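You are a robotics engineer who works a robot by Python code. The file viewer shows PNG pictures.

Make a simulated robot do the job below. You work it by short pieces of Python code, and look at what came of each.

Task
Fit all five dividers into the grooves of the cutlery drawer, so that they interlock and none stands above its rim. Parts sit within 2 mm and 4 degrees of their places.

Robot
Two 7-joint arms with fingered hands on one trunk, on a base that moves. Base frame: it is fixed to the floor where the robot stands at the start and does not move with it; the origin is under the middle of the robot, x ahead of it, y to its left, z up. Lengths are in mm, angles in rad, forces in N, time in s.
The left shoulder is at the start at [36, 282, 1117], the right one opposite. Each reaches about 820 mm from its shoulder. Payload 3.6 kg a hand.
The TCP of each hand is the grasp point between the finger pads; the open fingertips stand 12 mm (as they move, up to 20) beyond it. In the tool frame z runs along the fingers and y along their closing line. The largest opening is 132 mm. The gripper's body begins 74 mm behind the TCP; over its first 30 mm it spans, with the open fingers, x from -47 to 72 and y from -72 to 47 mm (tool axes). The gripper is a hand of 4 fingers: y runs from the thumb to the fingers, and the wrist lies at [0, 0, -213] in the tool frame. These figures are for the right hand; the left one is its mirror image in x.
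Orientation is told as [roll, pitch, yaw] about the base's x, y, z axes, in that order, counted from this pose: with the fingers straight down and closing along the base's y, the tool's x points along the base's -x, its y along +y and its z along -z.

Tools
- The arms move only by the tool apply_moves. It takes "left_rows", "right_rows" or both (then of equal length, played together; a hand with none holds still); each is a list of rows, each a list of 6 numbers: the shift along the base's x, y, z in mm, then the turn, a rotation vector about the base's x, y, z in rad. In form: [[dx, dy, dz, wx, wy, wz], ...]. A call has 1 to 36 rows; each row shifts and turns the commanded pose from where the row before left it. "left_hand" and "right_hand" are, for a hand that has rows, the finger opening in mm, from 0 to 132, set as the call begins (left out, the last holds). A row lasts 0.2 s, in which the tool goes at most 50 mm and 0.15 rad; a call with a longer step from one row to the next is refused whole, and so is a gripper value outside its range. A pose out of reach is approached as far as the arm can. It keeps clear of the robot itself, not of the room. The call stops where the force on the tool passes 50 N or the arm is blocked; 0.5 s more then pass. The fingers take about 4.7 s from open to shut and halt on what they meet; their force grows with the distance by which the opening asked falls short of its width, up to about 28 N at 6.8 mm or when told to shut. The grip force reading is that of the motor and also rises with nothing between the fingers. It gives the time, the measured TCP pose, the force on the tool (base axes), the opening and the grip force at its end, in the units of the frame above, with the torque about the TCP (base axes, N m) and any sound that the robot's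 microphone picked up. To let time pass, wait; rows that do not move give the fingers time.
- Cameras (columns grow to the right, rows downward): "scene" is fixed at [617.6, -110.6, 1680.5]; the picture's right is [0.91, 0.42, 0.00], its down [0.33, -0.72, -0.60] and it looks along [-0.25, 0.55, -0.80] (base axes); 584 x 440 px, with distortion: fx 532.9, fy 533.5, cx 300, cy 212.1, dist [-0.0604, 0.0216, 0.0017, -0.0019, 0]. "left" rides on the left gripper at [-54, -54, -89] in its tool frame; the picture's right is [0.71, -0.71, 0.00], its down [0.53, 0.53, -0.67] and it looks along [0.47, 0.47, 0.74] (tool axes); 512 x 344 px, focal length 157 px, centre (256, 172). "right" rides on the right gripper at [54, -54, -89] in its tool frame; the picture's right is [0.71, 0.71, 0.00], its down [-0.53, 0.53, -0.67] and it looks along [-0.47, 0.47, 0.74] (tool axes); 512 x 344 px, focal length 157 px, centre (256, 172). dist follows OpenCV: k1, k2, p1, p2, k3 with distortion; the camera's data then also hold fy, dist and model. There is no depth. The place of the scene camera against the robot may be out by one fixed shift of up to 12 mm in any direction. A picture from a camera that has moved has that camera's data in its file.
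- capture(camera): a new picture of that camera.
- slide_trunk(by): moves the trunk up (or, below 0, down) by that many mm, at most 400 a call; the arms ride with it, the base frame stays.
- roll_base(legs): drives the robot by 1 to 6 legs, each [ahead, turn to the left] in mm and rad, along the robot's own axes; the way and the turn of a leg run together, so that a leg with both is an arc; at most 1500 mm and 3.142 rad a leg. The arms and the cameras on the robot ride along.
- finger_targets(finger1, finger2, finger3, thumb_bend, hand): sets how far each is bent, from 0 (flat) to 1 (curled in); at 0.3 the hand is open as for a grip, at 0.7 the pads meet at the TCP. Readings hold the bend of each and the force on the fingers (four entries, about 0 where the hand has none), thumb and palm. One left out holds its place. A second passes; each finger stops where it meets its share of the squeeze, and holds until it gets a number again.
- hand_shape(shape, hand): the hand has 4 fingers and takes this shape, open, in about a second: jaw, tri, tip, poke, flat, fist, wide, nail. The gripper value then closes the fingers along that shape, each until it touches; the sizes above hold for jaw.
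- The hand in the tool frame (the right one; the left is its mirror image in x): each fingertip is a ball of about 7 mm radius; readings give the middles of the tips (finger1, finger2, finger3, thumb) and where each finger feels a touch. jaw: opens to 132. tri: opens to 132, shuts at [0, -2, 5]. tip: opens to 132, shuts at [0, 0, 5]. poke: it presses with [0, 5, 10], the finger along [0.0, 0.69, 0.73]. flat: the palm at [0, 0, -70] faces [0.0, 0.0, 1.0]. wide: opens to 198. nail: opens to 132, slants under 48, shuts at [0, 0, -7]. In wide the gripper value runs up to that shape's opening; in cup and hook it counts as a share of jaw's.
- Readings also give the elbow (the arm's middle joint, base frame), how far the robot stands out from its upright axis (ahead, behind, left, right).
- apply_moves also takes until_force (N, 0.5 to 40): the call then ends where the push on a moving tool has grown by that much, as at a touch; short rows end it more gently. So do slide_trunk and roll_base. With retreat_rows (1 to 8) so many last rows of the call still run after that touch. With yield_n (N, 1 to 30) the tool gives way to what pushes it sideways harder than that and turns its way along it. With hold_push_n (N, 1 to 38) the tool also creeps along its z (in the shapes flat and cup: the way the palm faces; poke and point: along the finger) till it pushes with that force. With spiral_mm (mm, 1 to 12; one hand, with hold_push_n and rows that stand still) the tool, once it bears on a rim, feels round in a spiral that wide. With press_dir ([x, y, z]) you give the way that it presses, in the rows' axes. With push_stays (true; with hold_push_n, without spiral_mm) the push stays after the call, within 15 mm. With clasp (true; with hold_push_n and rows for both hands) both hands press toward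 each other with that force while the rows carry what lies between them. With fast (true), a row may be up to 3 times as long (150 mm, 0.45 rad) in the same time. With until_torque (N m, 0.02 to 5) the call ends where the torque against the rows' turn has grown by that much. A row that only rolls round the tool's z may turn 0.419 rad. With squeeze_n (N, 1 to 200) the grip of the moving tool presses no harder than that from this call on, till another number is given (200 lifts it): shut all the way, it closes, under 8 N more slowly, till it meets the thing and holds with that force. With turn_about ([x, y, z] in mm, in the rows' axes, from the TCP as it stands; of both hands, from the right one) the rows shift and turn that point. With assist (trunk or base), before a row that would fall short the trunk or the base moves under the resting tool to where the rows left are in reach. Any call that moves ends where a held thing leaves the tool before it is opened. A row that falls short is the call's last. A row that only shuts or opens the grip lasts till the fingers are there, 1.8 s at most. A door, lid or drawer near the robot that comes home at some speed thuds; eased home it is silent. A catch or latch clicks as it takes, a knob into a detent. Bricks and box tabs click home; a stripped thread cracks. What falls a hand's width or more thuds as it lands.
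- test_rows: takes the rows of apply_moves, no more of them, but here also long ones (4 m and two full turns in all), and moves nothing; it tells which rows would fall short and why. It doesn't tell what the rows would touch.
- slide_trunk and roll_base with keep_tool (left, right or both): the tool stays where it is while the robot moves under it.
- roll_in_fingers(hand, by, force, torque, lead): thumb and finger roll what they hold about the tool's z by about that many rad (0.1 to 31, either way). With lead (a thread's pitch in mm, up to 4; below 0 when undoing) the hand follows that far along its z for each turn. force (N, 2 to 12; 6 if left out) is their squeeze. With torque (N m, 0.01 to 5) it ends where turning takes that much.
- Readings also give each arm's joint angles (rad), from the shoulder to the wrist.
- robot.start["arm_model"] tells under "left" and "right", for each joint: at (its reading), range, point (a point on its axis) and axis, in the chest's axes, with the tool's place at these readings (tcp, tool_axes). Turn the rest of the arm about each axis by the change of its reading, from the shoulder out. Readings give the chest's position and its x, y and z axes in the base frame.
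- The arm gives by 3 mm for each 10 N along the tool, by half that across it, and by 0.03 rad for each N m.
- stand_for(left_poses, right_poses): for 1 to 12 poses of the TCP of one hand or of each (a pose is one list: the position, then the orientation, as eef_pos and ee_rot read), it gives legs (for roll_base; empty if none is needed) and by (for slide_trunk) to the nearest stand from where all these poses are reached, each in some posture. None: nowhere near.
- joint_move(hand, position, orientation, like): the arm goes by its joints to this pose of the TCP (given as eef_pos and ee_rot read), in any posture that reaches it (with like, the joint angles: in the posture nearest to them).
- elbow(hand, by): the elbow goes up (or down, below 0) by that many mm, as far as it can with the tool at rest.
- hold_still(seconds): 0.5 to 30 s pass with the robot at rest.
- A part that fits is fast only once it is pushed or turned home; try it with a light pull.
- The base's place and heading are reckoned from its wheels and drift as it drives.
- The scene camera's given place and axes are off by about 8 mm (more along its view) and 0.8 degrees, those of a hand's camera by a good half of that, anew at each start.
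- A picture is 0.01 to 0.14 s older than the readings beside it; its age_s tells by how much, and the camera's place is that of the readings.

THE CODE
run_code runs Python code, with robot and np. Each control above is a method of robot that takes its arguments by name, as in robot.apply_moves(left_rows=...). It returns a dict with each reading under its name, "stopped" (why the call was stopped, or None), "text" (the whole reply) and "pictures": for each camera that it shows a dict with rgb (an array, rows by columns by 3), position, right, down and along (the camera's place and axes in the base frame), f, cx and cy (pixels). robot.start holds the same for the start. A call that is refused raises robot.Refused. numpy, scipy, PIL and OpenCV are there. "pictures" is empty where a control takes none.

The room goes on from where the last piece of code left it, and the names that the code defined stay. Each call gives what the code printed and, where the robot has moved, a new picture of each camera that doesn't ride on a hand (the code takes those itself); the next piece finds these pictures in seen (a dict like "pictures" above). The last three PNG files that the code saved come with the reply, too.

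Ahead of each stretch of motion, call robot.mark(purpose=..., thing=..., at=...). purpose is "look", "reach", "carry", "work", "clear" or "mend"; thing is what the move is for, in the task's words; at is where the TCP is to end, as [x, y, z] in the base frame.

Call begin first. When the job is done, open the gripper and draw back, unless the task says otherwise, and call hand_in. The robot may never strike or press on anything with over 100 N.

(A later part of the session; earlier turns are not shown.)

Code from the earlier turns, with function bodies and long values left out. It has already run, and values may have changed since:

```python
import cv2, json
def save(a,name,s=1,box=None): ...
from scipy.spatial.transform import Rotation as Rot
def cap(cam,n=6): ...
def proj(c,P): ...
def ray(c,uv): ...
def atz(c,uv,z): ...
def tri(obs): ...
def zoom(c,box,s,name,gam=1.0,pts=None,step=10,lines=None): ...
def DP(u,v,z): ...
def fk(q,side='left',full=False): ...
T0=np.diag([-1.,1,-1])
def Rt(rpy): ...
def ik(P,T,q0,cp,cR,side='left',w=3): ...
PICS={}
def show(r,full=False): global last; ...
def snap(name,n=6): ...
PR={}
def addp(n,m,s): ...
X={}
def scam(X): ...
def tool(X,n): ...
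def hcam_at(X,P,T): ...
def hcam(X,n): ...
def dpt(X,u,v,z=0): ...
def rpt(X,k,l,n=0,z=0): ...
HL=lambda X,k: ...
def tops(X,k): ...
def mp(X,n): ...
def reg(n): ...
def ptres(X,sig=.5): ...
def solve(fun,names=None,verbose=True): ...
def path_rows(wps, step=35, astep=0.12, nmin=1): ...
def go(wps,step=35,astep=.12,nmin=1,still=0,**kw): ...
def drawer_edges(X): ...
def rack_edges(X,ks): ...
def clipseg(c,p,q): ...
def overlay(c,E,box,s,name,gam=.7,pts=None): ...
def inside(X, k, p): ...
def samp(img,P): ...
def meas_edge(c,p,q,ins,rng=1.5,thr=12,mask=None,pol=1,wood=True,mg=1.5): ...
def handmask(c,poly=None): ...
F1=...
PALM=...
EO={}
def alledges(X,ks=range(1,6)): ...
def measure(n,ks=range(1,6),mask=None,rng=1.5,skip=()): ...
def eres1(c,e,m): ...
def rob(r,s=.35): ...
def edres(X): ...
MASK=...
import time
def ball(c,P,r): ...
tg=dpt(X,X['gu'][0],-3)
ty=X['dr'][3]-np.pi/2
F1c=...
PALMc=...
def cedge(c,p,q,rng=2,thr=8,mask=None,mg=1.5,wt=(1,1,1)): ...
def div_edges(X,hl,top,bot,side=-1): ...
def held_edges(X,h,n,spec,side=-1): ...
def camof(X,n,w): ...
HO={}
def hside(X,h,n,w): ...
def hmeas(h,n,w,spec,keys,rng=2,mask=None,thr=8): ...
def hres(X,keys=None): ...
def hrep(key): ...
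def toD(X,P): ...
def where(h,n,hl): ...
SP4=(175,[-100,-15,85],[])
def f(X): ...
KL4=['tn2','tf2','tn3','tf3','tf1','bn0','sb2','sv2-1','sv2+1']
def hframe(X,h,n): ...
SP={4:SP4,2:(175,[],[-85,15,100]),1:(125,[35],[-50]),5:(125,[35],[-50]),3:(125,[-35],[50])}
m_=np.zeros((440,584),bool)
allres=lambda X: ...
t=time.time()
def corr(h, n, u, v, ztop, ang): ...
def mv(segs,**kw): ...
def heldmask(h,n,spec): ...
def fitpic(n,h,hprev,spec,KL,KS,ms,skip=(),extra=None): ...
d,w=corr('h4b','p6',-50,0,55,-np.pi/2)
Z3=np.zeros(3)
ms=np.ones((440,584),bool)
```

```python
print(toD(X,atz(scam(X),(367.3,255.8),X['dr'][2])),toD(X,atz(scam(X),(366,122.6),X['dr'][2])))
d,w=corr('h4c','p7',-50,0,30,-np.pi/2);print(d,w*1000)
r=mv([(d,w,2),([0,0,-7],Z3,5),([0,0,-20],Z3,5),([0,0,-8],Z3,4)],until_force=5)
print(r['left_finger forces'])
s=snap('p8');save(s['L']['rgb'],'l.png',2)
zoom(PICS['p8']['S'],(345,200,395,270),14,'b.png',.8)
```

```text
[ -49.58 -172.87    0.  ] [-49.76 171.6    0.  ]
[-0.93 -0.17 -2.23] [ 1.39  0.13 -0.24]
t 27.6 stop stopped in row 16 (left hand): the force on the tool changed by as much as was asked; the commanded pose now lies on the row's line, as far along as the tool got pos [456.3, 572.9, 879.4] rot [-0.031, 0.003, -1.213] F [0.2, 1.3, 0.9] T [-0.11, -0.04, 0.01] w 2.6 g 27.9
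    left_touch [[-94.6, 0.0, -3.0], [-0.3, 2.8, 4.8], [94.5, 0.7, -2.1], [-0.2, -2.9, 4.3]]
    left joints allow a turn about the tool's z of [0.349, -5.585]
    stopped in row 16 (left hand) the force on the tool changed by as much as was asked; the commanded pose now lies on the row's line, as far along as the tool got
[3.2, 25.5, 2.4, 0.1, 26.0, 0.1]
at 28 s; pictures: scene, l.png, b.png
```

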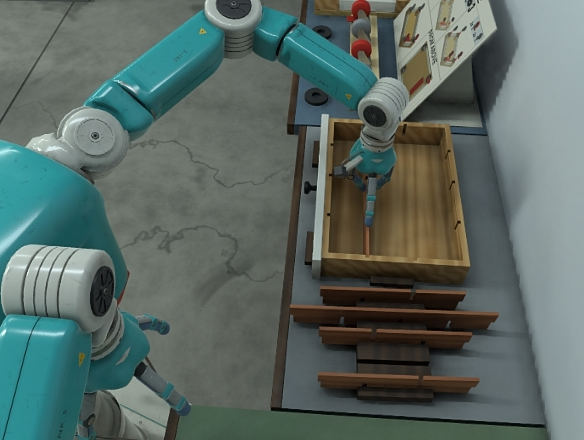

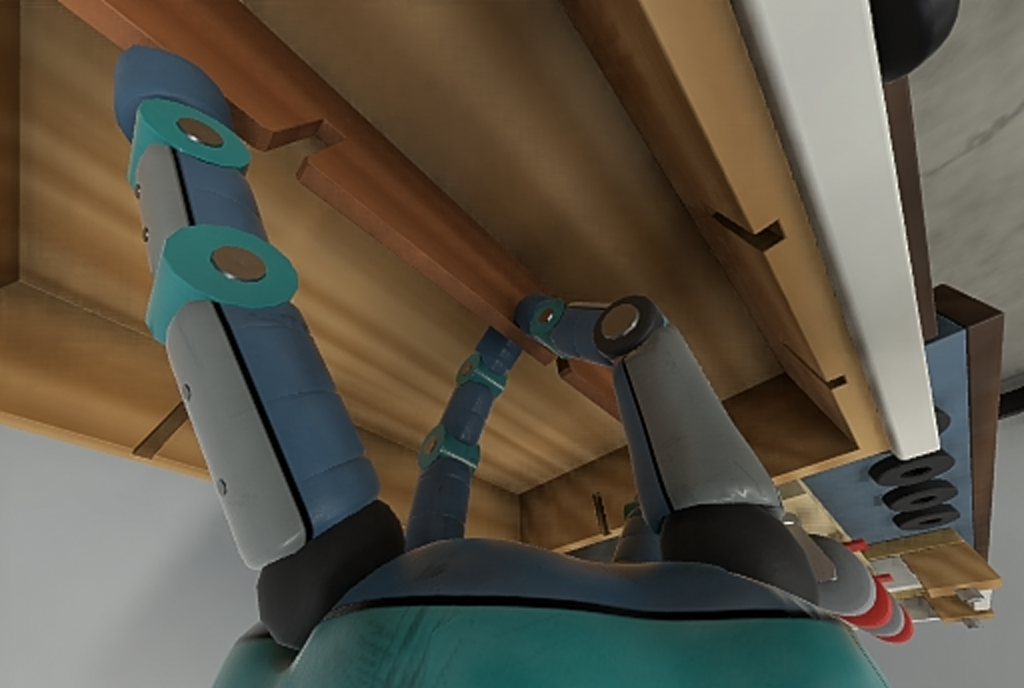

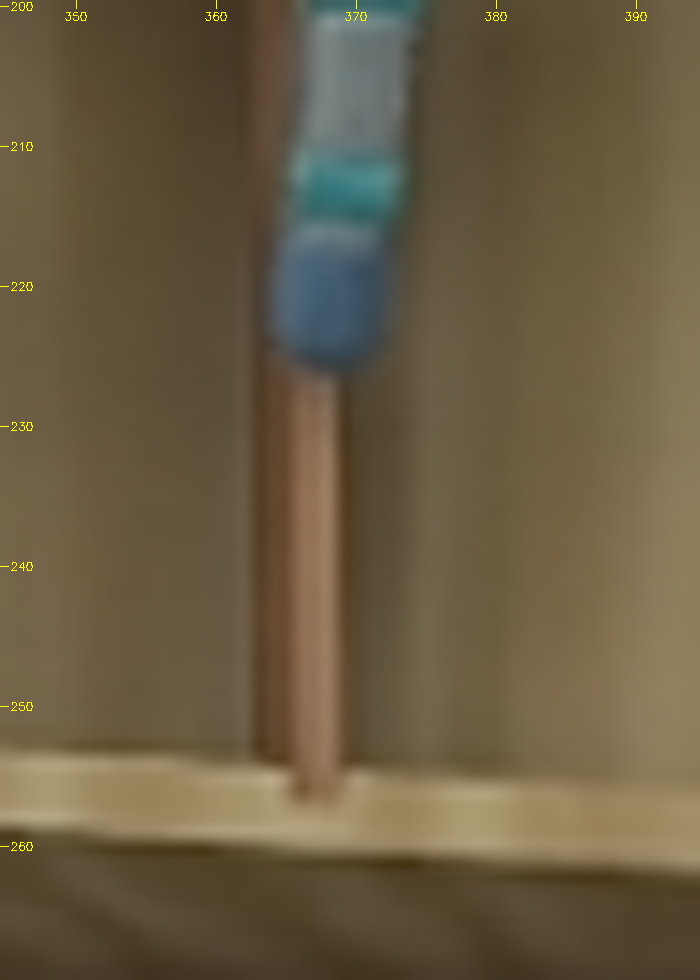

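```python
ms=np.ones((440,584),bool);ms[228:253,355:385]=0
fitpic('p8','h4d','h4c',SP4,KL4,['tn3','tf3'],ms)
ZV=lambda y:Rot.from_euler('z',y)
CP=np.array([tg[0]-.29,tg[1]-1.21,879.2]);CR=Rot.from_rotvec(np.array([-9.52+1.28+1.39,30.31+.19+.13,3.72+1.26-.24])/1000)*ZV(ty)
def run(rows,**kw):
    global CP,CR
    rows=[[float(x) for x in r] for r in rows]
    r=robot.apply_moves(left_rows=rows,**kw);show(r);n=len(rows);part=None
    if r['stopped']:
        import re;m=re.search(r'row (\d+)',r['stopped']);n=int(m.group(1))-1 if m else n;part=np.array(rows[n]) if m else None
    for q in rows[:n]:CP=CP+q[:3];CR=Rot.from_rotvec(q[3:])*CR
    if part is not None and np.linalg.norm(part[:3])>0:
        e=part[:3]/np.linalg.norm(part[:3]);CP=CP+e*((np.array(r['left_eef_pos'])-CP)@e)
    return r
def mv(segs,**kw):
    rows=[]
    for d,w,n in segs:rows+=[[float(x)/n for x in(*d,*w)]]*n
    return run(rows,**kw)
def plan(wps,astep=.13):
    rows=[];p=CP.copy();R=CR
    for P,R2,st in wps:
        d=np.array(P,float)-p;w=(R2*R.inv()).as_rotvec();n=max(1,int(np.ceil(max(np.linalg.norm(d)/st,np.linalg.norm(w)/astep))))
        rows+=[[float(x)/n for x in(*d,*w)]]*n;p=p+d;R=R2
    return rows
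def ok(rows):
    t=robot.test_rows(left_rows=rows)['text'];print(len(rows),t.split('\n')[0]);return 'every row' in t
xyz=lambda p,z:np.array([p[0],p[1],z])
RY=.3765
P,R=hframe(X,'h4d','p8')
if toD(X,P)[2]<0:
    robot.mark(purpose='clear',thing='long divider with slots on top',at=[float(CP[0]),float(CP[1]),915])
    run([[0]*6]+plan([(xyz(CP,915),CR,18)]),left_hand=26)
    g=rpt(X,1,0)
    rows=plan([(xyz(CP+.12*(g-CP),930),ZV(ty+.2),35),(xyz(g,915),ZV(RY),35),(xyz(g,900),ZV(RY),10)])
    if ok(rows):
        robot.mark(purpose='reach',thing='first short divider',at=[float(g[0]),float(g[1]),877]);run(rows)
        s=snap('p9');save(s['L']['rgb'],'l.png',2);print(CP,CR.as_euler('xyz'),last['left_joint angles'])
        zoom(s['S'],(300,108,480,290),6,'c.png',.8)
```

```text
rms 0.280677736327111
h4d [5.301, -0.3298, -3.2172, 0.0294, -0.0012, -0.0042] +- [0.1006, 0.1725, 0.2717, 0.0021, 0.0017, 0.0012]
e [-0.65  0.4  -0.29] [ 0.7  -0.67 -1.55] {'inF0': (28, 0.18), 'inF2': (7, 0.07), 'outF': (19, 0.19), 'inR0': (44, 0.12), 'inR1': (16, 0.17), 'gbR0': (4, -0.02), 'inL1': (83, 0.09), 'inL2': (45, 0.03), 'inL3': (20, 0.2), 'gsL1-1': (7, 0.21), 'gsL1+1': (6, 0.33), 'gbL1': (4, 0.26), 'gsL2-1': (4, 0.36), 'gsL2+1': (4, 0.16)}
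('h4d', 'p8', 'L') {'tn2': (82, -0.12), 'tf2': (66, 0.2), 'tn3': (30, 0.05), 'tf3': (23, -0.06), 'tf1': (20, 0.02), 'bn0': (119, 0.01), 'sb2': (8, -0.24), 'sv2-1': (12, 0.07), 'sv2+1': (14, 0.01)}
('h4d', 'p8', 'S') {'tn3': (16, 0.03), 'tf3': (16, -0.16)}
 l -175 top [-50.08 174.72  -1.06] bottom [-50.12 174.84 -54.4 ]
 l 0 top [-49.81  -0.28  -1.45] bottom [-49.85  -0.16 -54.79]
 l 175 top [ -49.55 -175.28   -1.83] bottom [ -49.58 -175.16  -55.17]
t 29.5 stop None pos [456.3, 572.8, 914.7] rot [-0.031, 0.006, -1.214] F [0.1, 1.1, -0.2] T [0.0, -0.03, -0.01] w 26.3 g 0.0
    left joints allow a turn about the tool's z of [0.349, -5.585]
15 every row is in reach
t 33.0 stop None pos [576.0, 372.7, 898.8] rot [0.004, 0.001, 0.375] F [-0.1, 0.1, -0.1] T [0.0, -0.01, -0.02] w 26.3 g 0.2
    left joints allow a turn about the tool's z of [2.269, -3.491]
[575.49 371.69 900.  ] [0.   0.   0.38] [1.29, 1.176, -1.213, 1.494, -1.536, 1.496, -0.611]
at 33 s; pictures: scene, l.png, c.png
```

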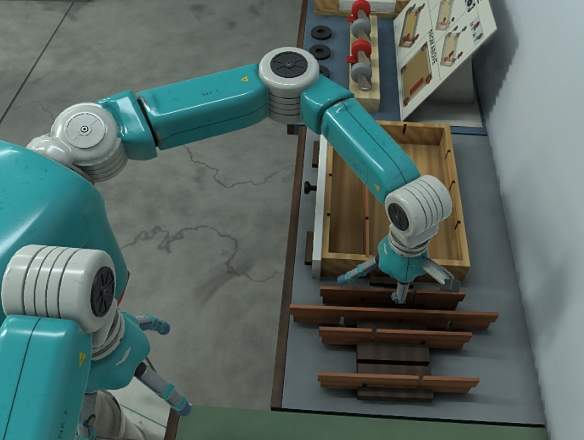

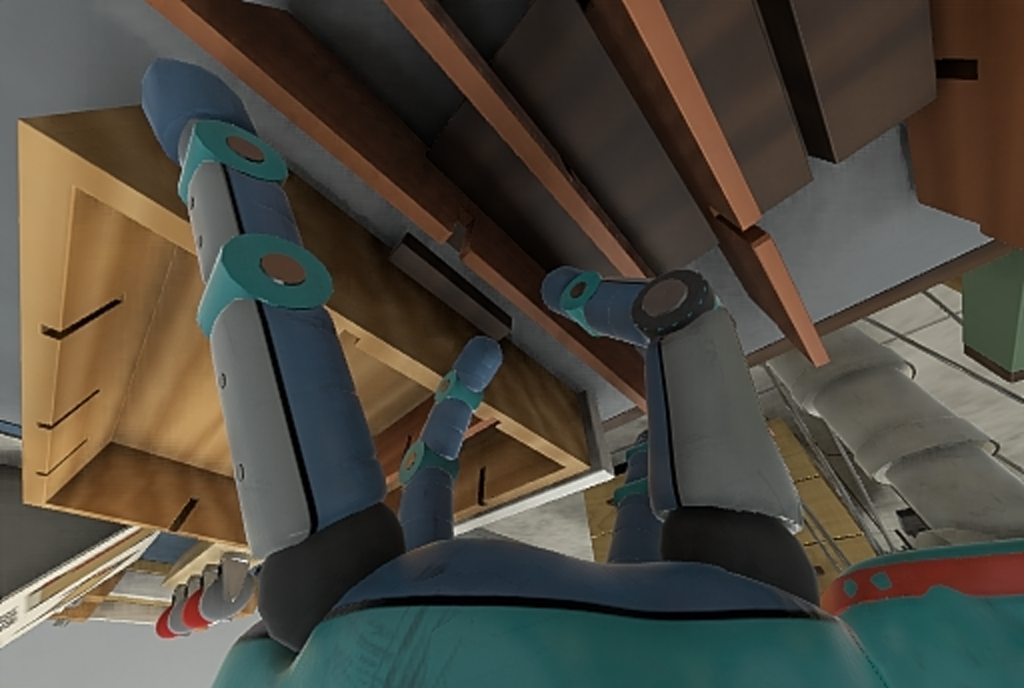

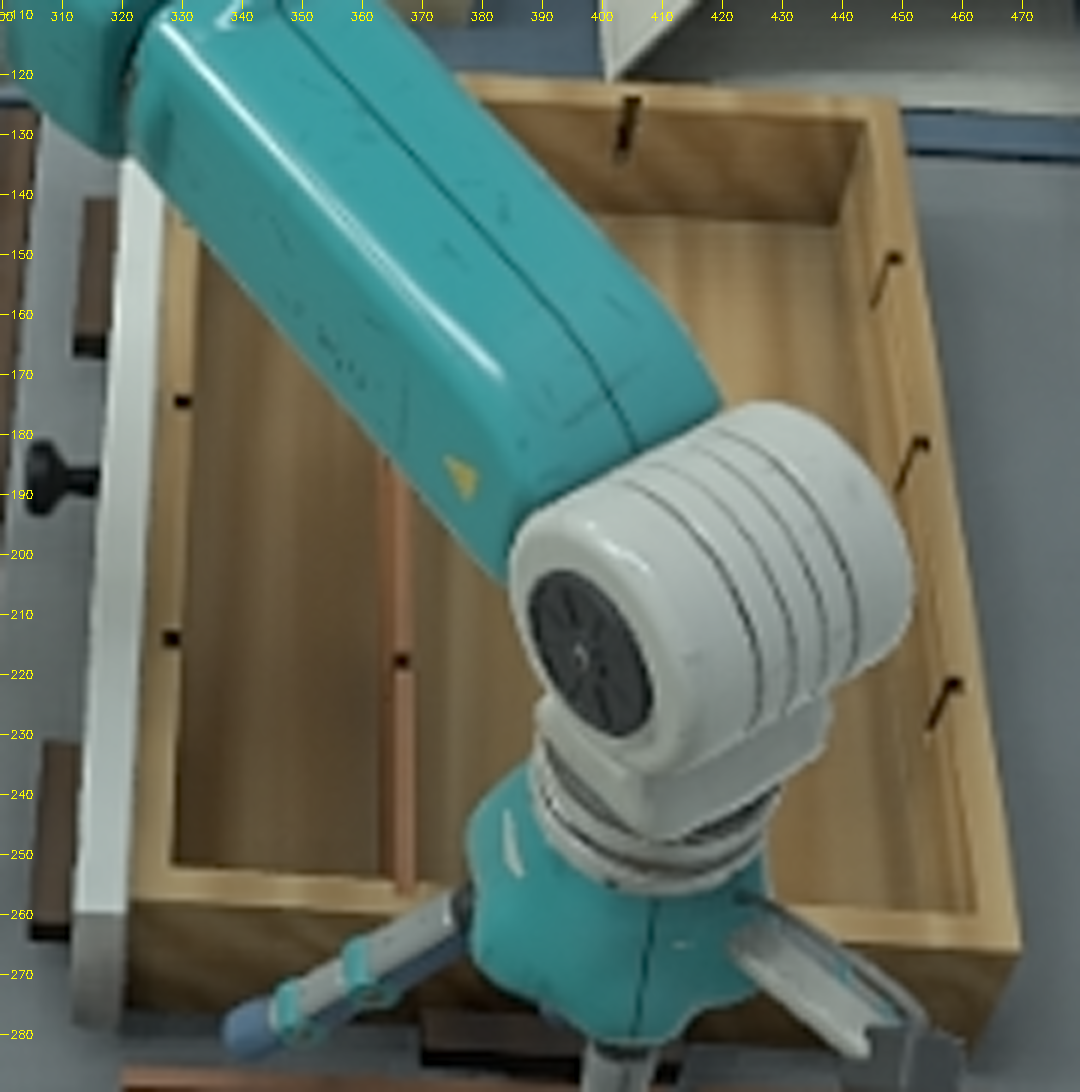

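```python
def prefit(n,k,ks):
    addp('e_'+n,np.zeros(6),[1,1,1,.002,.002,.003]);MASK[n]=handmask(PICS[n]['L'],[F1,PALM]);keep=dict(EO)
    for it in range(3):
        EO.clear();measure(n,ks=ks,mask=MASK[n],rng=[3,1.5,1.2][it]);solve(edres,['e_'+n],False)
    E=alledges(X);c=hcam(X,n);print('e',X['e_'+n][:3],X['e_'+n][3:]*1000,{q:(len(m),round(float(np.median(eres1(c,E[q],m))),2)) for q,m in EO[n].items() if len(m)>8})
    EO.update(keep);P,T=tool(X,n);print('divider in tool',T.T@(rpt(X,k,0)-P));return P,T
P,T=prefit('p9',1,[1,2,3,5])
d=rpt(X,1,0)-P;print(d)
if np.linalg.norm(d[:2])<3:
    d[2]-=3.2
    run(plan([(CP+d+[0,0,6],CR,7),(CP+d,CR,2)]),until_force=12)
    r=run([[0]*6]*2,left_hand=0);print(r['left_fingertips'],r['left_finger forces'])
    s=snap('p10');save(s['L']['rgb'],'l.png',2)
```

```text
e [ 0.33  0.16 -0.03] [-0.11 -0.9   0.45] {'inF1': (20, 0.21), 'inF2': (40, 0.18), 'outF': (49, 0.11), 'inN0': (25, 0.2), 'inN1': (28, 0.05), 'inN2': (40, 0.15), 'outN': (137, 0.04), 'inR0': (46, 0.22), 'inR1': (26, 0.06), 'inR2': (10, 0.09), 'outR': (122, 0.19), 'inL0': (27, 0.11), 'd1t0-1': (75, 0.06), 'd1t0+1': (37, -0.11), 'd1t1-1': (115, 0.17), 'd1t1+1': (27, 0.25), 'd2t0-1': (111, 0.18), 'd2t0+1': (113, 0.12), 'd3t0-1': (44, -0.45), 'd3t0+1': (43, -0.03), 'd3t1-1': (77, 0.25), 'd3t1+1': (84, 0.26)}
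divider in tool [ 1.21 -0.85 19.04]
[ -0.84  -1.17 -19.04]
t 34.8 stop None pos [574.3, 372.6, 877.8] rot [0.001, -0.007, 0.375] F [0.2, -0.2, 2.9] T [0.08, -0.2, 0.0] w 26.3 g 0.1
    left_touch [[-92.6, -0.4, -0.3], None, [95.8, -0.3, -3.6], None]
    left joints allow a turn about the tool's z of [2.269, -3.491]
t 36.6 stop None pos [575.0, 371.3, 876.7] rot [0.002, 0.0, 0.375] F [-0.4, -1.1, -0.4] T [-0.04, 0.02, -0.01] w 1.1 g 27.6
    left_mean force [-0.11, -0.38, 1.23]
    left_touch [[-94.5, 0.6, -4.1], [-0.6, 4.2, 4.4], [95.1, 0.0, -3.0], [0.7, -2.4, 4.4]]
    left joints allow a turn about the tool's z of [2.269, -3.491]
[[-95.4, 0.1, -9.1], [0.0, 6.5, 5.0], [95.8, 0.5, -8.4], [0.2, -4.6, 5.3]] [2.8, 24.3, 2.9, 0.1, 26.2, 0.0]
at 37 s; pictures: scene, l.png
```

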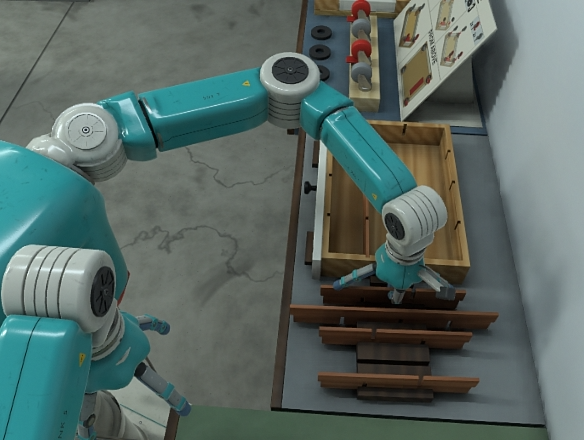

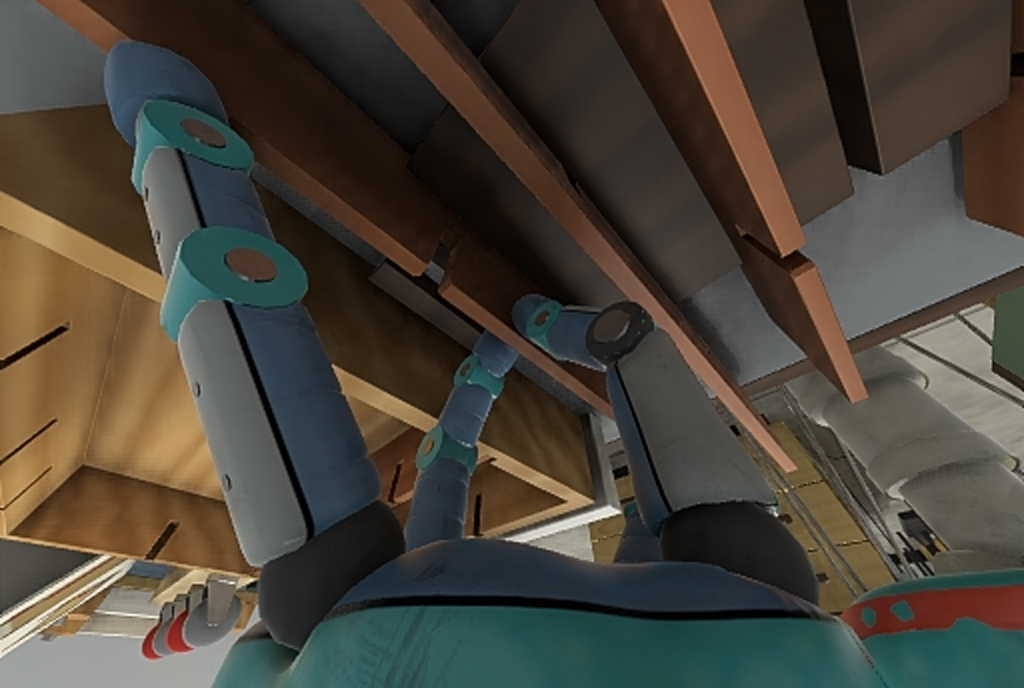

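```python
DY=X['dr'][3];tg=dpt(X,0,99.3)
rows=plan([(xyz(CP,905),CR,10),(xyz(CP,948),CR,22),(xyz(CP+.07*(tg-CP),962),CR,30),(xyz(CP+.95*(tg-CP),958),ZV(DY),35),(xyz(tg,948),ZV(DY),20),(xyz(tg,943),ZV(DY),6)])
if ok(rows):
    robot.mark(purpose='carry',thing='first short divider',at=[float(tg[0]),float(tg[1]),879]);run(rows)
    s=snap('p11');save(s['L']['rgb'],'l.png',2)
    addp('h1',[0,.7,-3.4,0,0,0],[2,.6,.5,.05,.003,.02]);reg('p11')
    overlay(hcam(X,'p11'),{**held_edges(X,'h1','p11',SP[1]),**drawer_edges(X)},(0,0,430,260),3,'a.png')
    zoom(s['S'],(315,95,475,185),8,'c.png',.8)
```

```text
17 every row is in reach
t 40.3 stop None pos [466.7, 688.1, 941.9] rot [-0.001, 0.004, 0.347] F [0.5, -0.8, -1.5] T [0.04, 0.0, 0.01] w 1.0 g 28.3
    left_touch [[-94.9, -0.5, -4.6], [-0.2, 3.0, 5.0], [94.2, -0.4, -3.5], [0.2, -1.9, 5.0]]
    left joints allow a turn about the tool's z of [1.396, -4.538]
at 40 s; pictures: scene, l.png, a.png, c.png
```

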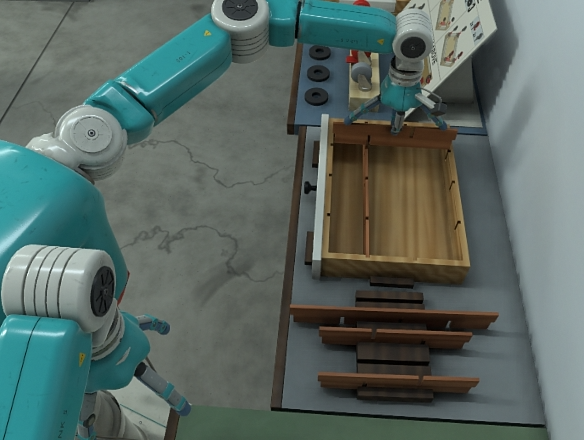

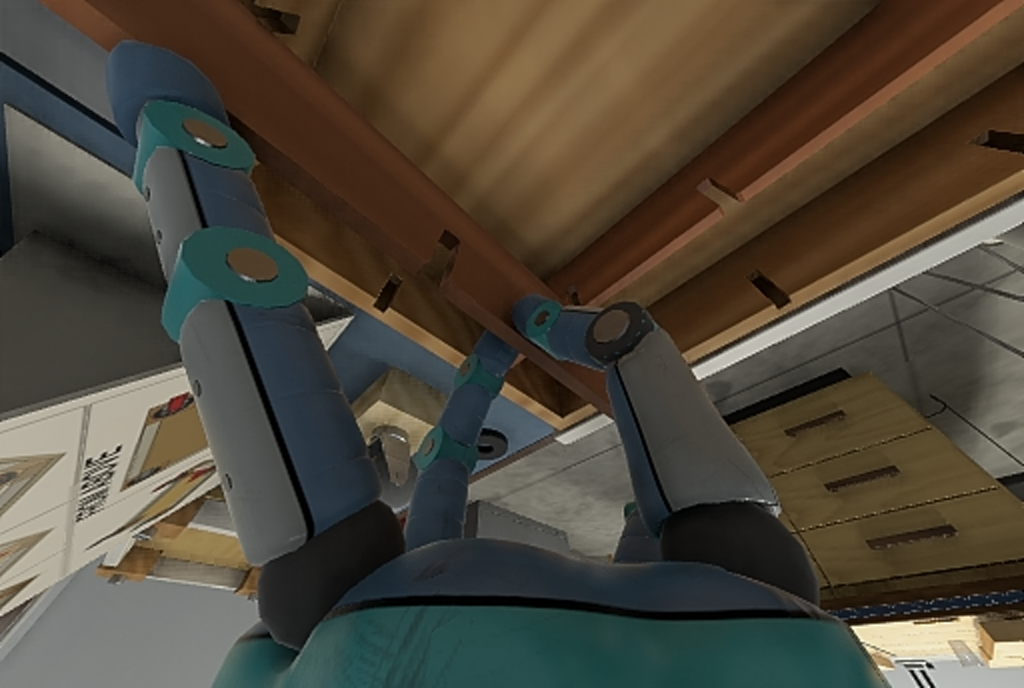

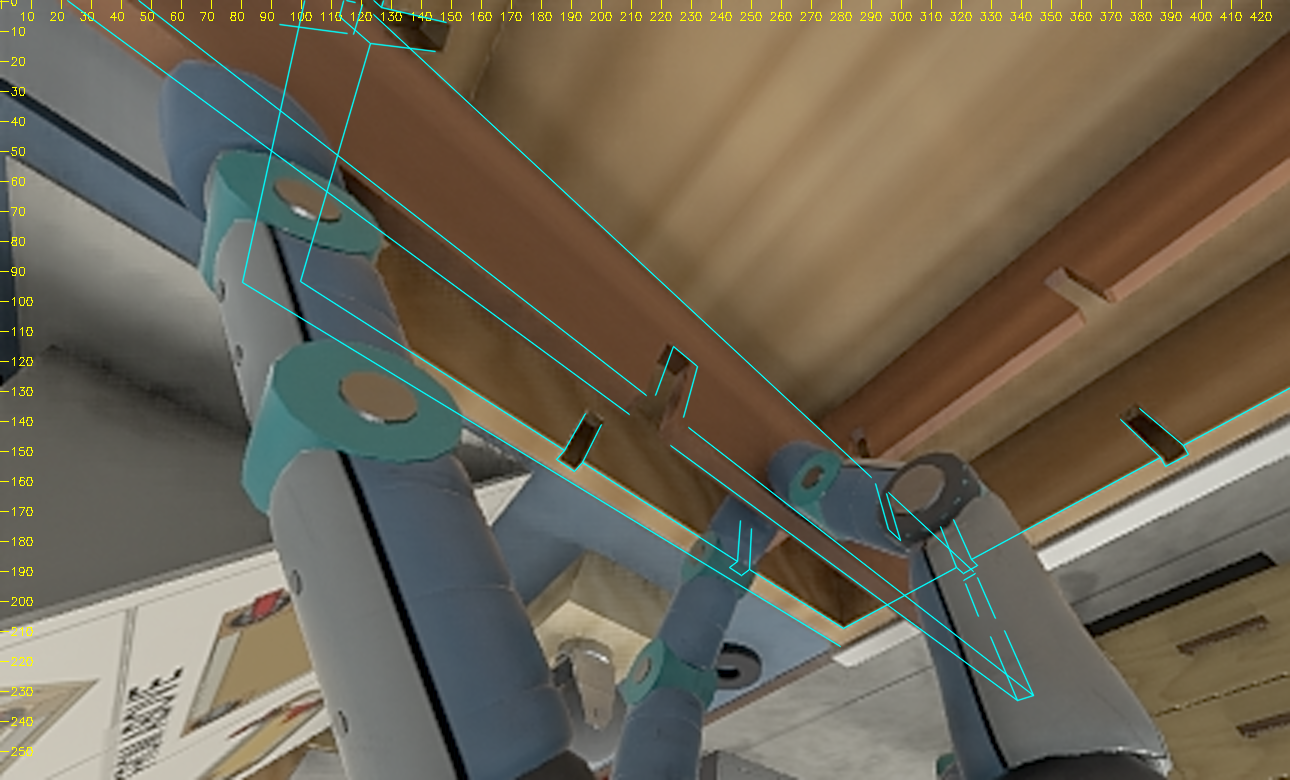

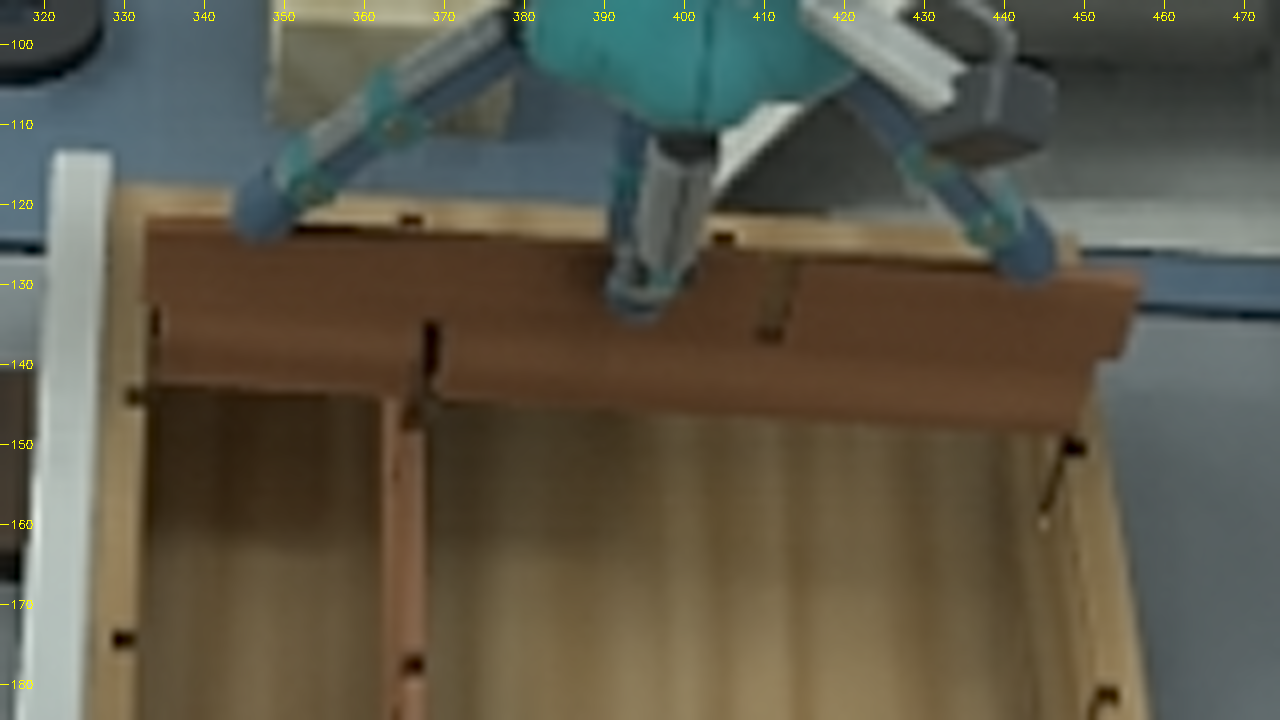

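```python
WANG={'w4':-np.pi/2,'w2':np.pi/2,'w1':0,'w3':0,'w5':0}
def hframe(X,h,n):
    if h[0]=='r':
        k=int(h[1]);return rpt(X,k,0),Rot.from_euler('z',X['d%d'%k][2]).as_matrix()
    v=X[h]
    if h[0]=='w':return dpt(X,*v[:3]),(ZV(X['dr'][3]+WANG[h[:2]])*Rot.from_rotvec(v[3:])).as_matrix()
    P,T=tool(X,n);return P+T@v[:3],T@T0@Rot.from_rotvec(v[3:]).as_matrix()
F1c[:3]=[(52,45),(58,20),(78,20)];F1c[7:9]=[(155,140),(152,153)];PALMc[13]=(300,186)
KL1=['tf0','tf1','tn1','tn0','bn1','sb0','sv0-1','sv0+1']
addp('h1',[0,.6,-3.6,0,-.004,0],[2,.5,.4,.05,.003,.02])
reg('p10');MASK['p10']=handmask(PICS['p10']['L'],[F1c,PALMc])
for it in range(3):
    hmeas('h1','p10','L',SP[1],[k for k in KL1 if k!='bn1'],mask=MASK['p10'],rng=[4,2,1.3][it]);solve(lambda X:hres(X,[('h1','p10','L')]),['h1'],it==2)
hrep(('h1','p10','L'));del HO[('h1','p10','L')]
ms=handmask(PICS['p11']['S'])
KS1=['bn0','bn1','ev+1','lv+1','ev-1']
fitpic('p11','h1','h1',SP[1],KL1,KS1,ms)
addp('w4',[-50,0,-1.5,0,0,0],[.6,.6,.3,.02,.001,.002])
def wfit(h,n,spec,keys,mask,w='L'):
    for it in range(2):
        hmeas(h,n,w,spec,keys,mask=mask,rng=[2,1.3][it]);solve(lambda X:hres(X,[k for k in HO if k[0]==h and k[1]==n]),[h],it==1)
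    hrep((h,n,w))
wfit('w4','p11',SP4,['tn1','tf1','tn2','tf2','tn3','tf3','bn0','sb1','sv1-1','sv1+1'],MASK['p11']|heldmask('h1','p11',SP[1]))
E={**held_edges(X,'h1','p11',SP[1]),**drawer_edges(X),**{'w'+k:e for k,e in held_edges(X,'w4','p11',SP4,1).items()}}
overlay(hcam(X,'p11'),E,(0,0,512,230),3,'a.png');overlay(camof(X,'p11','S'),held_edges(X,'h1','p11',SP[1]),(315,105,475,165),9,'b.png')
```

```text
rms 0.2274061029624724
h1 [-1.7306, 1.4828, -3.8654, -0.0469, -0.0046, -0.0005] +- [0.123, 0.2086, 0.3324, 0.0074, 0.0029, 0.0021]
('h1', 'p10', 'L') {'tf0': (50, -0.0), 'tf1': (87, 0.02), 'tn1': (83, -0.0), 'tn0': (46, 0.02), 'sb0': (2, -0.08), 'sv0-1': (6, 0.47), 'sv0+1': (10, -0.28)}
rms 0.220609091559273
h1 [-1.6286, 1.4003, -3.5548, -0.0128, -0.0023, -0.0001] +- [0.1035, 0.1808, 0.2733, 0.0024, 0.0026, 0.0018]
e [-0.14  0.31  0.35] [-0.46 -0.2   0.02] {'inF0': (18, 0.11), 'inF1': (28, 0.15), 'inF2': (39, 0.14), 'outF': (17, 0.16), 'inL1': (85, 0.14), 'inL2': (29, 0.08), 'inL3': (6, 0.17)}
('h1', 'p11', 'L') {'tf0': (46, -0.06), 'tf1': (38, -0.07), 'tn1': (65, 0.08), 'tn0': (42, 0.27), 'bn1': (100, 0.11), 'sb0': (4, -0.42), 'sv0-1': (10, -0.25), 'sv0+1': (7, 0.24)}
('h1', 'p11', 'S') {'bn0': (18, -0.04), 'bn1': (40, -0.1), 'ev+1': (3, -0.2), 'lv+1': (3, 0.03), 'ev-1': (5, 0.14)}
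 l -125 top [-123.12  100.66   62.2 ] bottom [-123.21   99.9     8.87]
 l 0 top [  1.88 100.2   62.  ] bottom [ 1.79 99.44  8.66]
 l 125 top [126.88  99.74  61.79] bottom [126.79  98.98   8.45]
rms 0.12956481653619445
w4 [-49.5491, -0.2675, -1.5327, 0.0035, 0.0, 0.0001] +- [0.2048, 0.1194, 0.2785, 0.0032, 0.001, 0.0012]
('w4', 'p11', 'L') {'tn1': (46, 0.01), 'tf1': (41, -0.08), 'tn2': (103, 0.01), 'tf2': (110, 0.01), 'bn0': (137, -0.03), 'sb1': (3, 0.32), 'sv1-1': (7, 0.05), 'sv1+1': (6, -0.1)}
at 40 s; pictures: a.png, b.png
```

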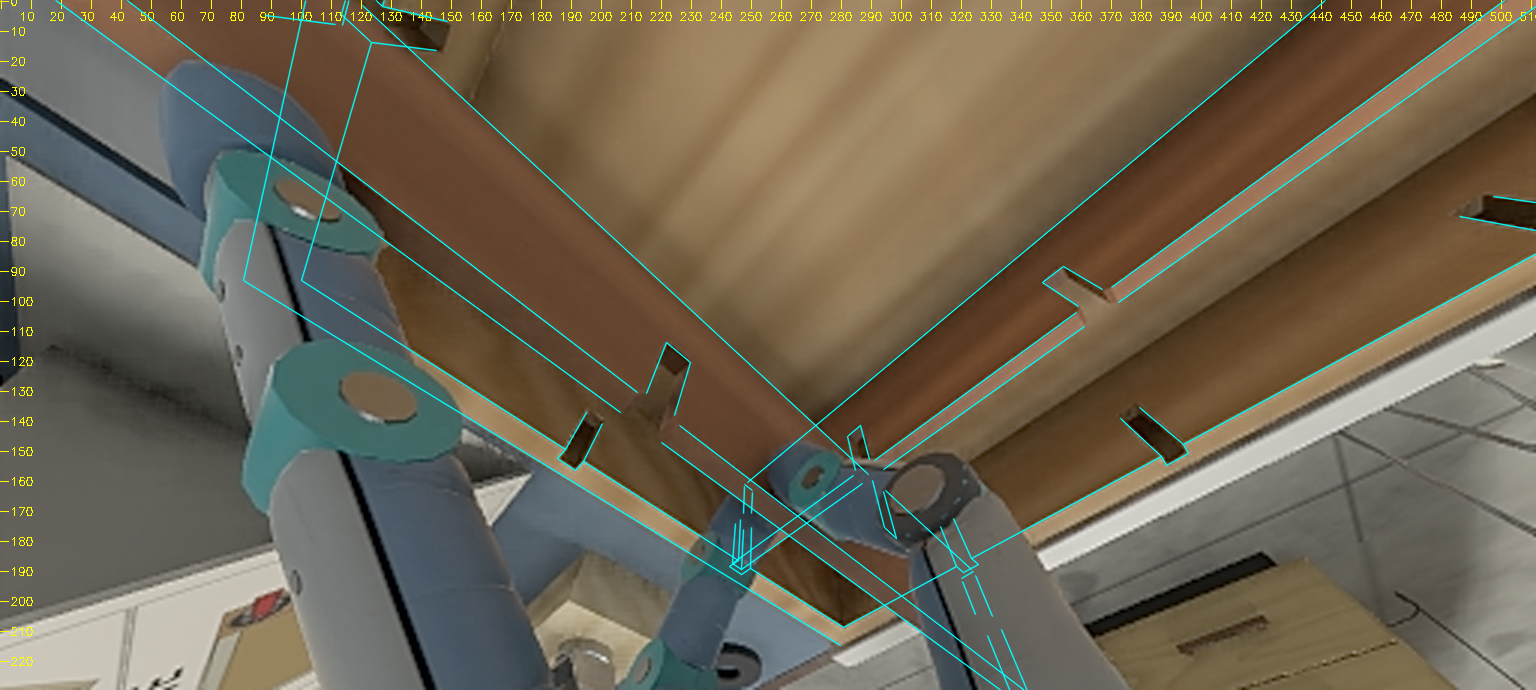

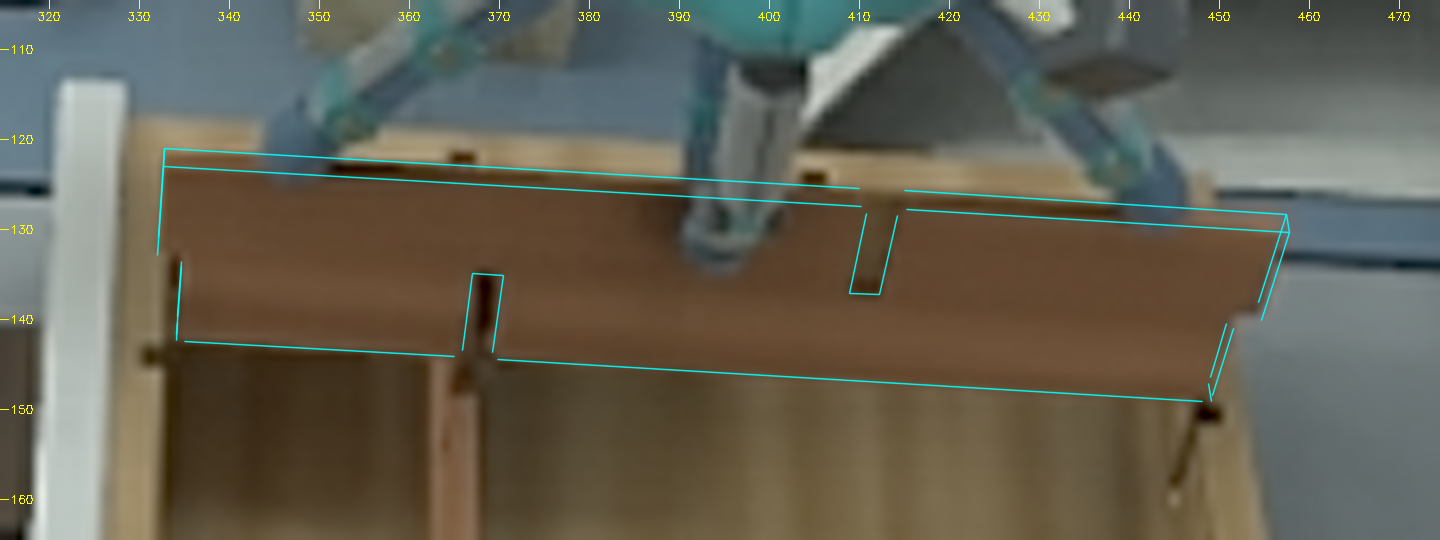

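```python
X['dv'][3]=25
d,w=corr('h1','p11',.2,99.85,55.5,0);print(d,w*1000)
mv([(d,w,2)])
s=snap('p12');fitpic('p12','h1b','h1',SP[1],KL1,KS1,handmask(s['S']))
```

```text
[-1.46 -0.86 -6.52] [14.01  3.33  3.67]
t 41.1 stop None pos [465.9, 688.6, 936.3] rot [0.012, -0.005, 0.358] F [-0.4, 0.7, -0.8] T [-0.03, 0.02, 0.01] w 1.1 g 28.4
    left_touch [[-95.1, -0.1, -4.3], [-0.6, 3.3, 5.0], [94.1, -0.1, -3.3], [-0.1, -1.8, 4.3]]
    left joints allow a turn about the tool's z of [1.396, -4.538]
rms 0.21299437842285607
h1b [-1.5307, 1.4895, -3.3848, -0.0129, -0.0022, -0.0002] +- [0.0998, 0.1732, 0.2661, 0.0023, 0.0018, 0.0014]
e [-1.   -0.61 -0.94] [ 0.95  2.5  -0.34] {'inF0': (19, 0.17), 'inF1': (30, 0.14), 'inF2': (30, 0.11), 'outF': (16, 0.18), 'inL1': (80, 0.12), 'inL2': (30, 0.13), 'inL3': (8, 0.25)}
('h1b', 'p12', 'L') {'tf0': (49, -0.06), 'tf1': (41, -0.06), 'tn1': (75, 0.07), 'tn0': (36, 0.28), 'bn1': (97, 0.1), 'sb0': (4, -0.44), 'sv0-1': (10, -0.25), 'sv0+1': (7, 0.21)}
('h1b', 'p12', 'S') {'bn0': (17, -0.2), 'bn1': (38, 0.04), 'ev+1': (3, -0.16), 'lv+1': (3, -0.05), 'ev-1': (4, 0.14)}
 l -125 top [-124.95   99.56   54.32] bottom [-124.68   99.61    0.98]
 l 0 top [  0.04 100.42  54.96] bottom [  0.32 100.47   1.62]
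 l 125 top [125.04 101.28  55.61] bottom [125.31 101.33   2.27]
at 41 s; pictures: scene
```

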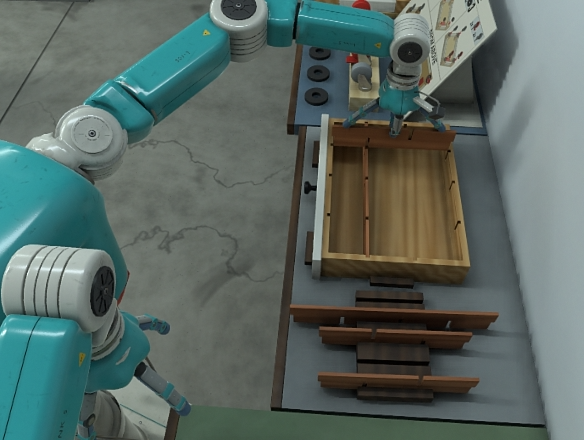

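```python
d,w=corr('h1b','p12',.2,99.85,54,0);print(d,w*1000,CP,CR.as_euler('xyz')*1000)
r=mv([(d*[.6,.6,1],w*.5,1),([0,0,-6],Z3,4),([0,0,-19],Z3,4)],until_force=4)
s=snap('p13');fitpic('p13','h1c','h1b',SP[1],KL1,['bn0','bn1','ev+1','ev-1'],handmask(s['S']))
zoom(s['S'],(315,105,475,185),8,'c.png',.8);save(s['L']['rgb'],'l.png',2)
```

```text
[ 0.32 -0.49 -0.95] [-2.61  4.52 -6.89] [464.71 687.94 936.48] [ 14.3   -1.71 354.23]
t 43.4 stop None pos [466.8, 687.3, 908.9] rot [0.015, 0.005, 0.348] F [-0.5, 1.0, -0.4] T [-0.01, 0.01, 0.01] w 1.1 g 27.5
    left_touch [[-94.4, -0.2, -3.7], [0.1, 3.4, 5.0], [95.0, -0.2, -3.3], [0.2, -1.6, 5.2]]
    left joints allow a turn about the tool's z of [1.396, -4.538]
rms 0.2678014742543207
h1c [-1.4729, 1.5248, -3.3025, -0.0121, -0.0019, -0.0001] +- [0.1015, 0.1761, 0.2693, 0.0023, 0.0018, 0.0014]
e [-1.45  0.66  0.67] [-0.87 -0.08 -0.15] {'inF0': (23, 0.16), 'inF1': (28, 0.12), 'inF2': (14, 0.08), 'outF': (18, 0.09), 'outR': (43, 0.09), 'inL1': (64, 0.14), 'inL2': (35, 0.1), 'inL3': (16, 0.14), 'gbL1': (4, 0.2)}
('h1c', 'p13', 'L') {'tf0': (48, -0.06), 'tf1': (86, -0.07), 'tn1': (70, 0.08), 'tn0': (39, 0.24), 'bn1': (66, 0.08), 'sb0': (4, -0.46), 'sv0-1': (10, -0.22), 'sv0+1': (8, 0.22)}
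('h1c', 'p13', 'S') {'bn0': (14, -0.06), 'bn1': (35, -0.06), 'ev+1': (4, -0.05), 'ev-1': (4, 0.25)}
 l -125 top [-124.56  100.63   29.5 ] bottom [-124.74  100.74  -23.84]
 l 0 top [  0.44 100.26  29.08] bottom [  0.26 100.38 -24.26]
 l 125 top [125.43  99.9   28.66] bottom [125.26 100.01 -24.68]
at 43 s; pictures: scene, c.png, l.png
```

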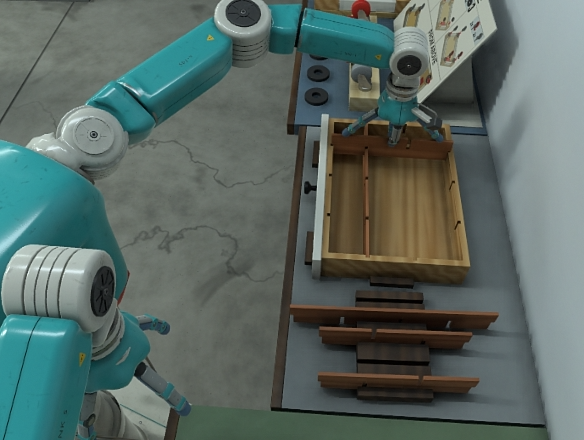

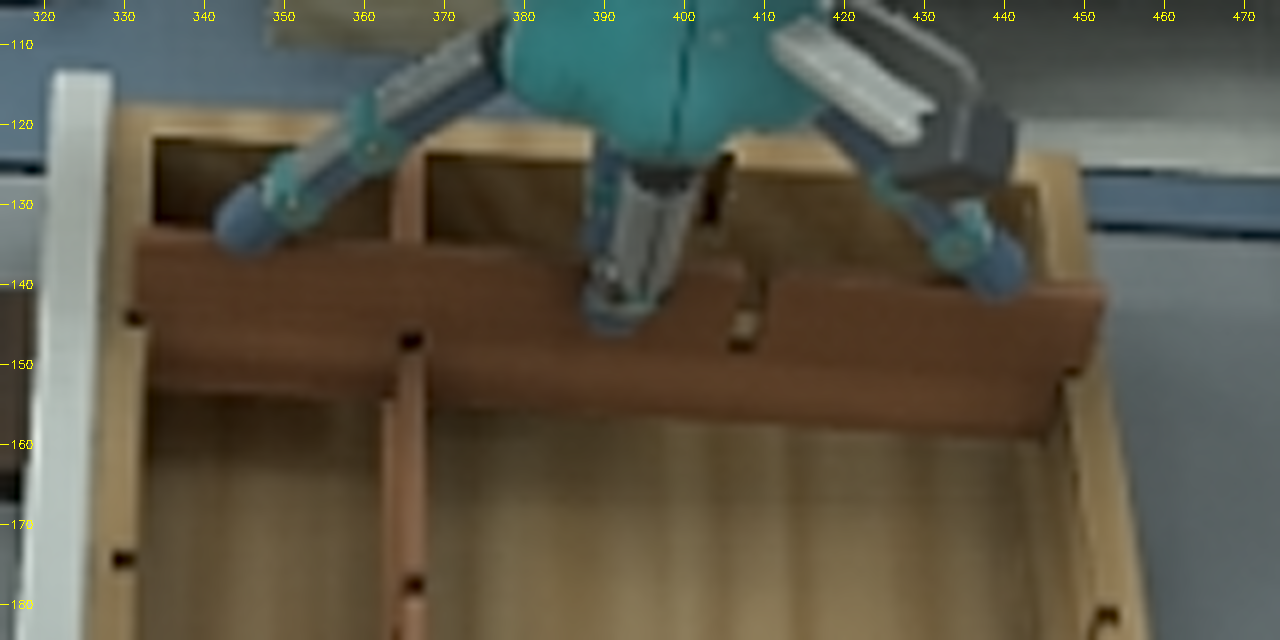

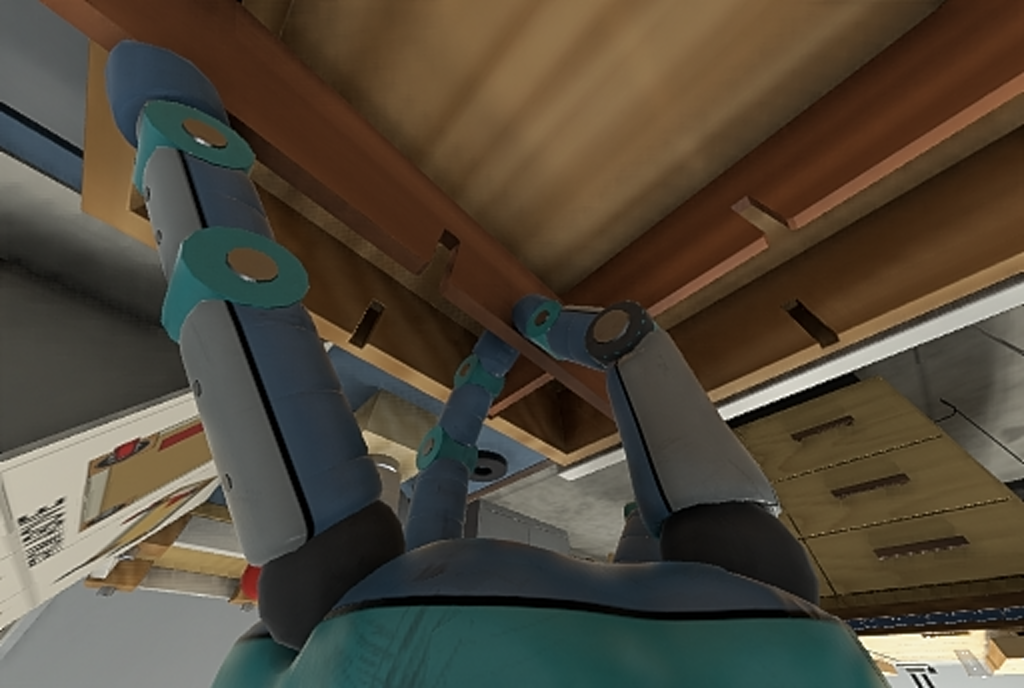

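```python
d,w=corr('h1c','p13',.2,99.85,28,0);print(d,w*1000)
r=mv([(d*[.6,.6,1],w*.3,1),([0,0,-7],Z3,5),([0,0,-19],Z3,4),([0,0,-8],Z3,4)],until_force=6)
s=snap('p14');fitpic('p14','h1d','h1c',SP[1],KL1,[],None)
zoom(s['S'],(315,105,475,185),8,'c.png',.8)
```

```text
[-0.06 -0.47 -1.08] [-0.82 -3.84  2.9 ]
t 47.0 stop stopped in row 14 (left hand): the force on the tool changed by as much as was asked; the commanded pose now lies on the row's line, as far along as the tool got pos [467.3, 688.3, 879.2] rot [0.014, -0.001, 0.352] F [-1.3, -2.1, 2.0] T [-0.01, 0.01, 0.0] w 0.4 g 27.8
    left_touch [[-95.7, 0.5, -3.4], [-0.1, 3.3, 4.9], [94.5, -0.3, -2.8], [0.3, -2.7, 4.9]]
    left joints allow a turn about the tool's z of [1.396, -4.538]
    stopped in row 14 (left hand) the force on the tool changed by as much as was asked; the commanded pose now lies on the row's line, as far along as the tool got
rms 0.23156522503055285
h1d [-1.4003, 1.3772, -3.1709, -0.0006, -0.0014, 0.0001] +- [0.1072, 0.1972, 0.3159, 0.0025, 0.0019, 0.0013]
e [-1.57  0.15 -0.87] [-1.12  0.92 -1.6 ] {'inF0': (26, 0.12), 'inF1': (25, 0.16), 'inF2': (39, 0.17), 'outF': (90, 0.21), 'inR3': (80, 0.11), 'inL1': (40, 0.12), 'inL2': (41, 0.13), 'inL3': (19, 0.13), 'gbL1': (6, 0.26)}
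('h1d', 'p14', 'L') {'tf0': (49, 0.01), 'tf1': (87, -0.09), 'tn1': (56, 0.12), 'tn0': (43, 0.04), 'bn1': (120, 0.06), 'sb0': (4, -0.48), 'sv0-1': (8, -0.17), 'sv0+1': (7, 0.11)}
 l -125 top [-124.13  100.47   -2.43] bottom [-124.07  101.15  -55.77]
 l 0 top [  0.87 100.46  -2.28] bottom [  0.93 101.13 -55.62]
 l 125 top [125.87 100.44  -2.13] bottom [125.93 101.12 -55.47]
at 47 s; pictures: scene, c.png
```

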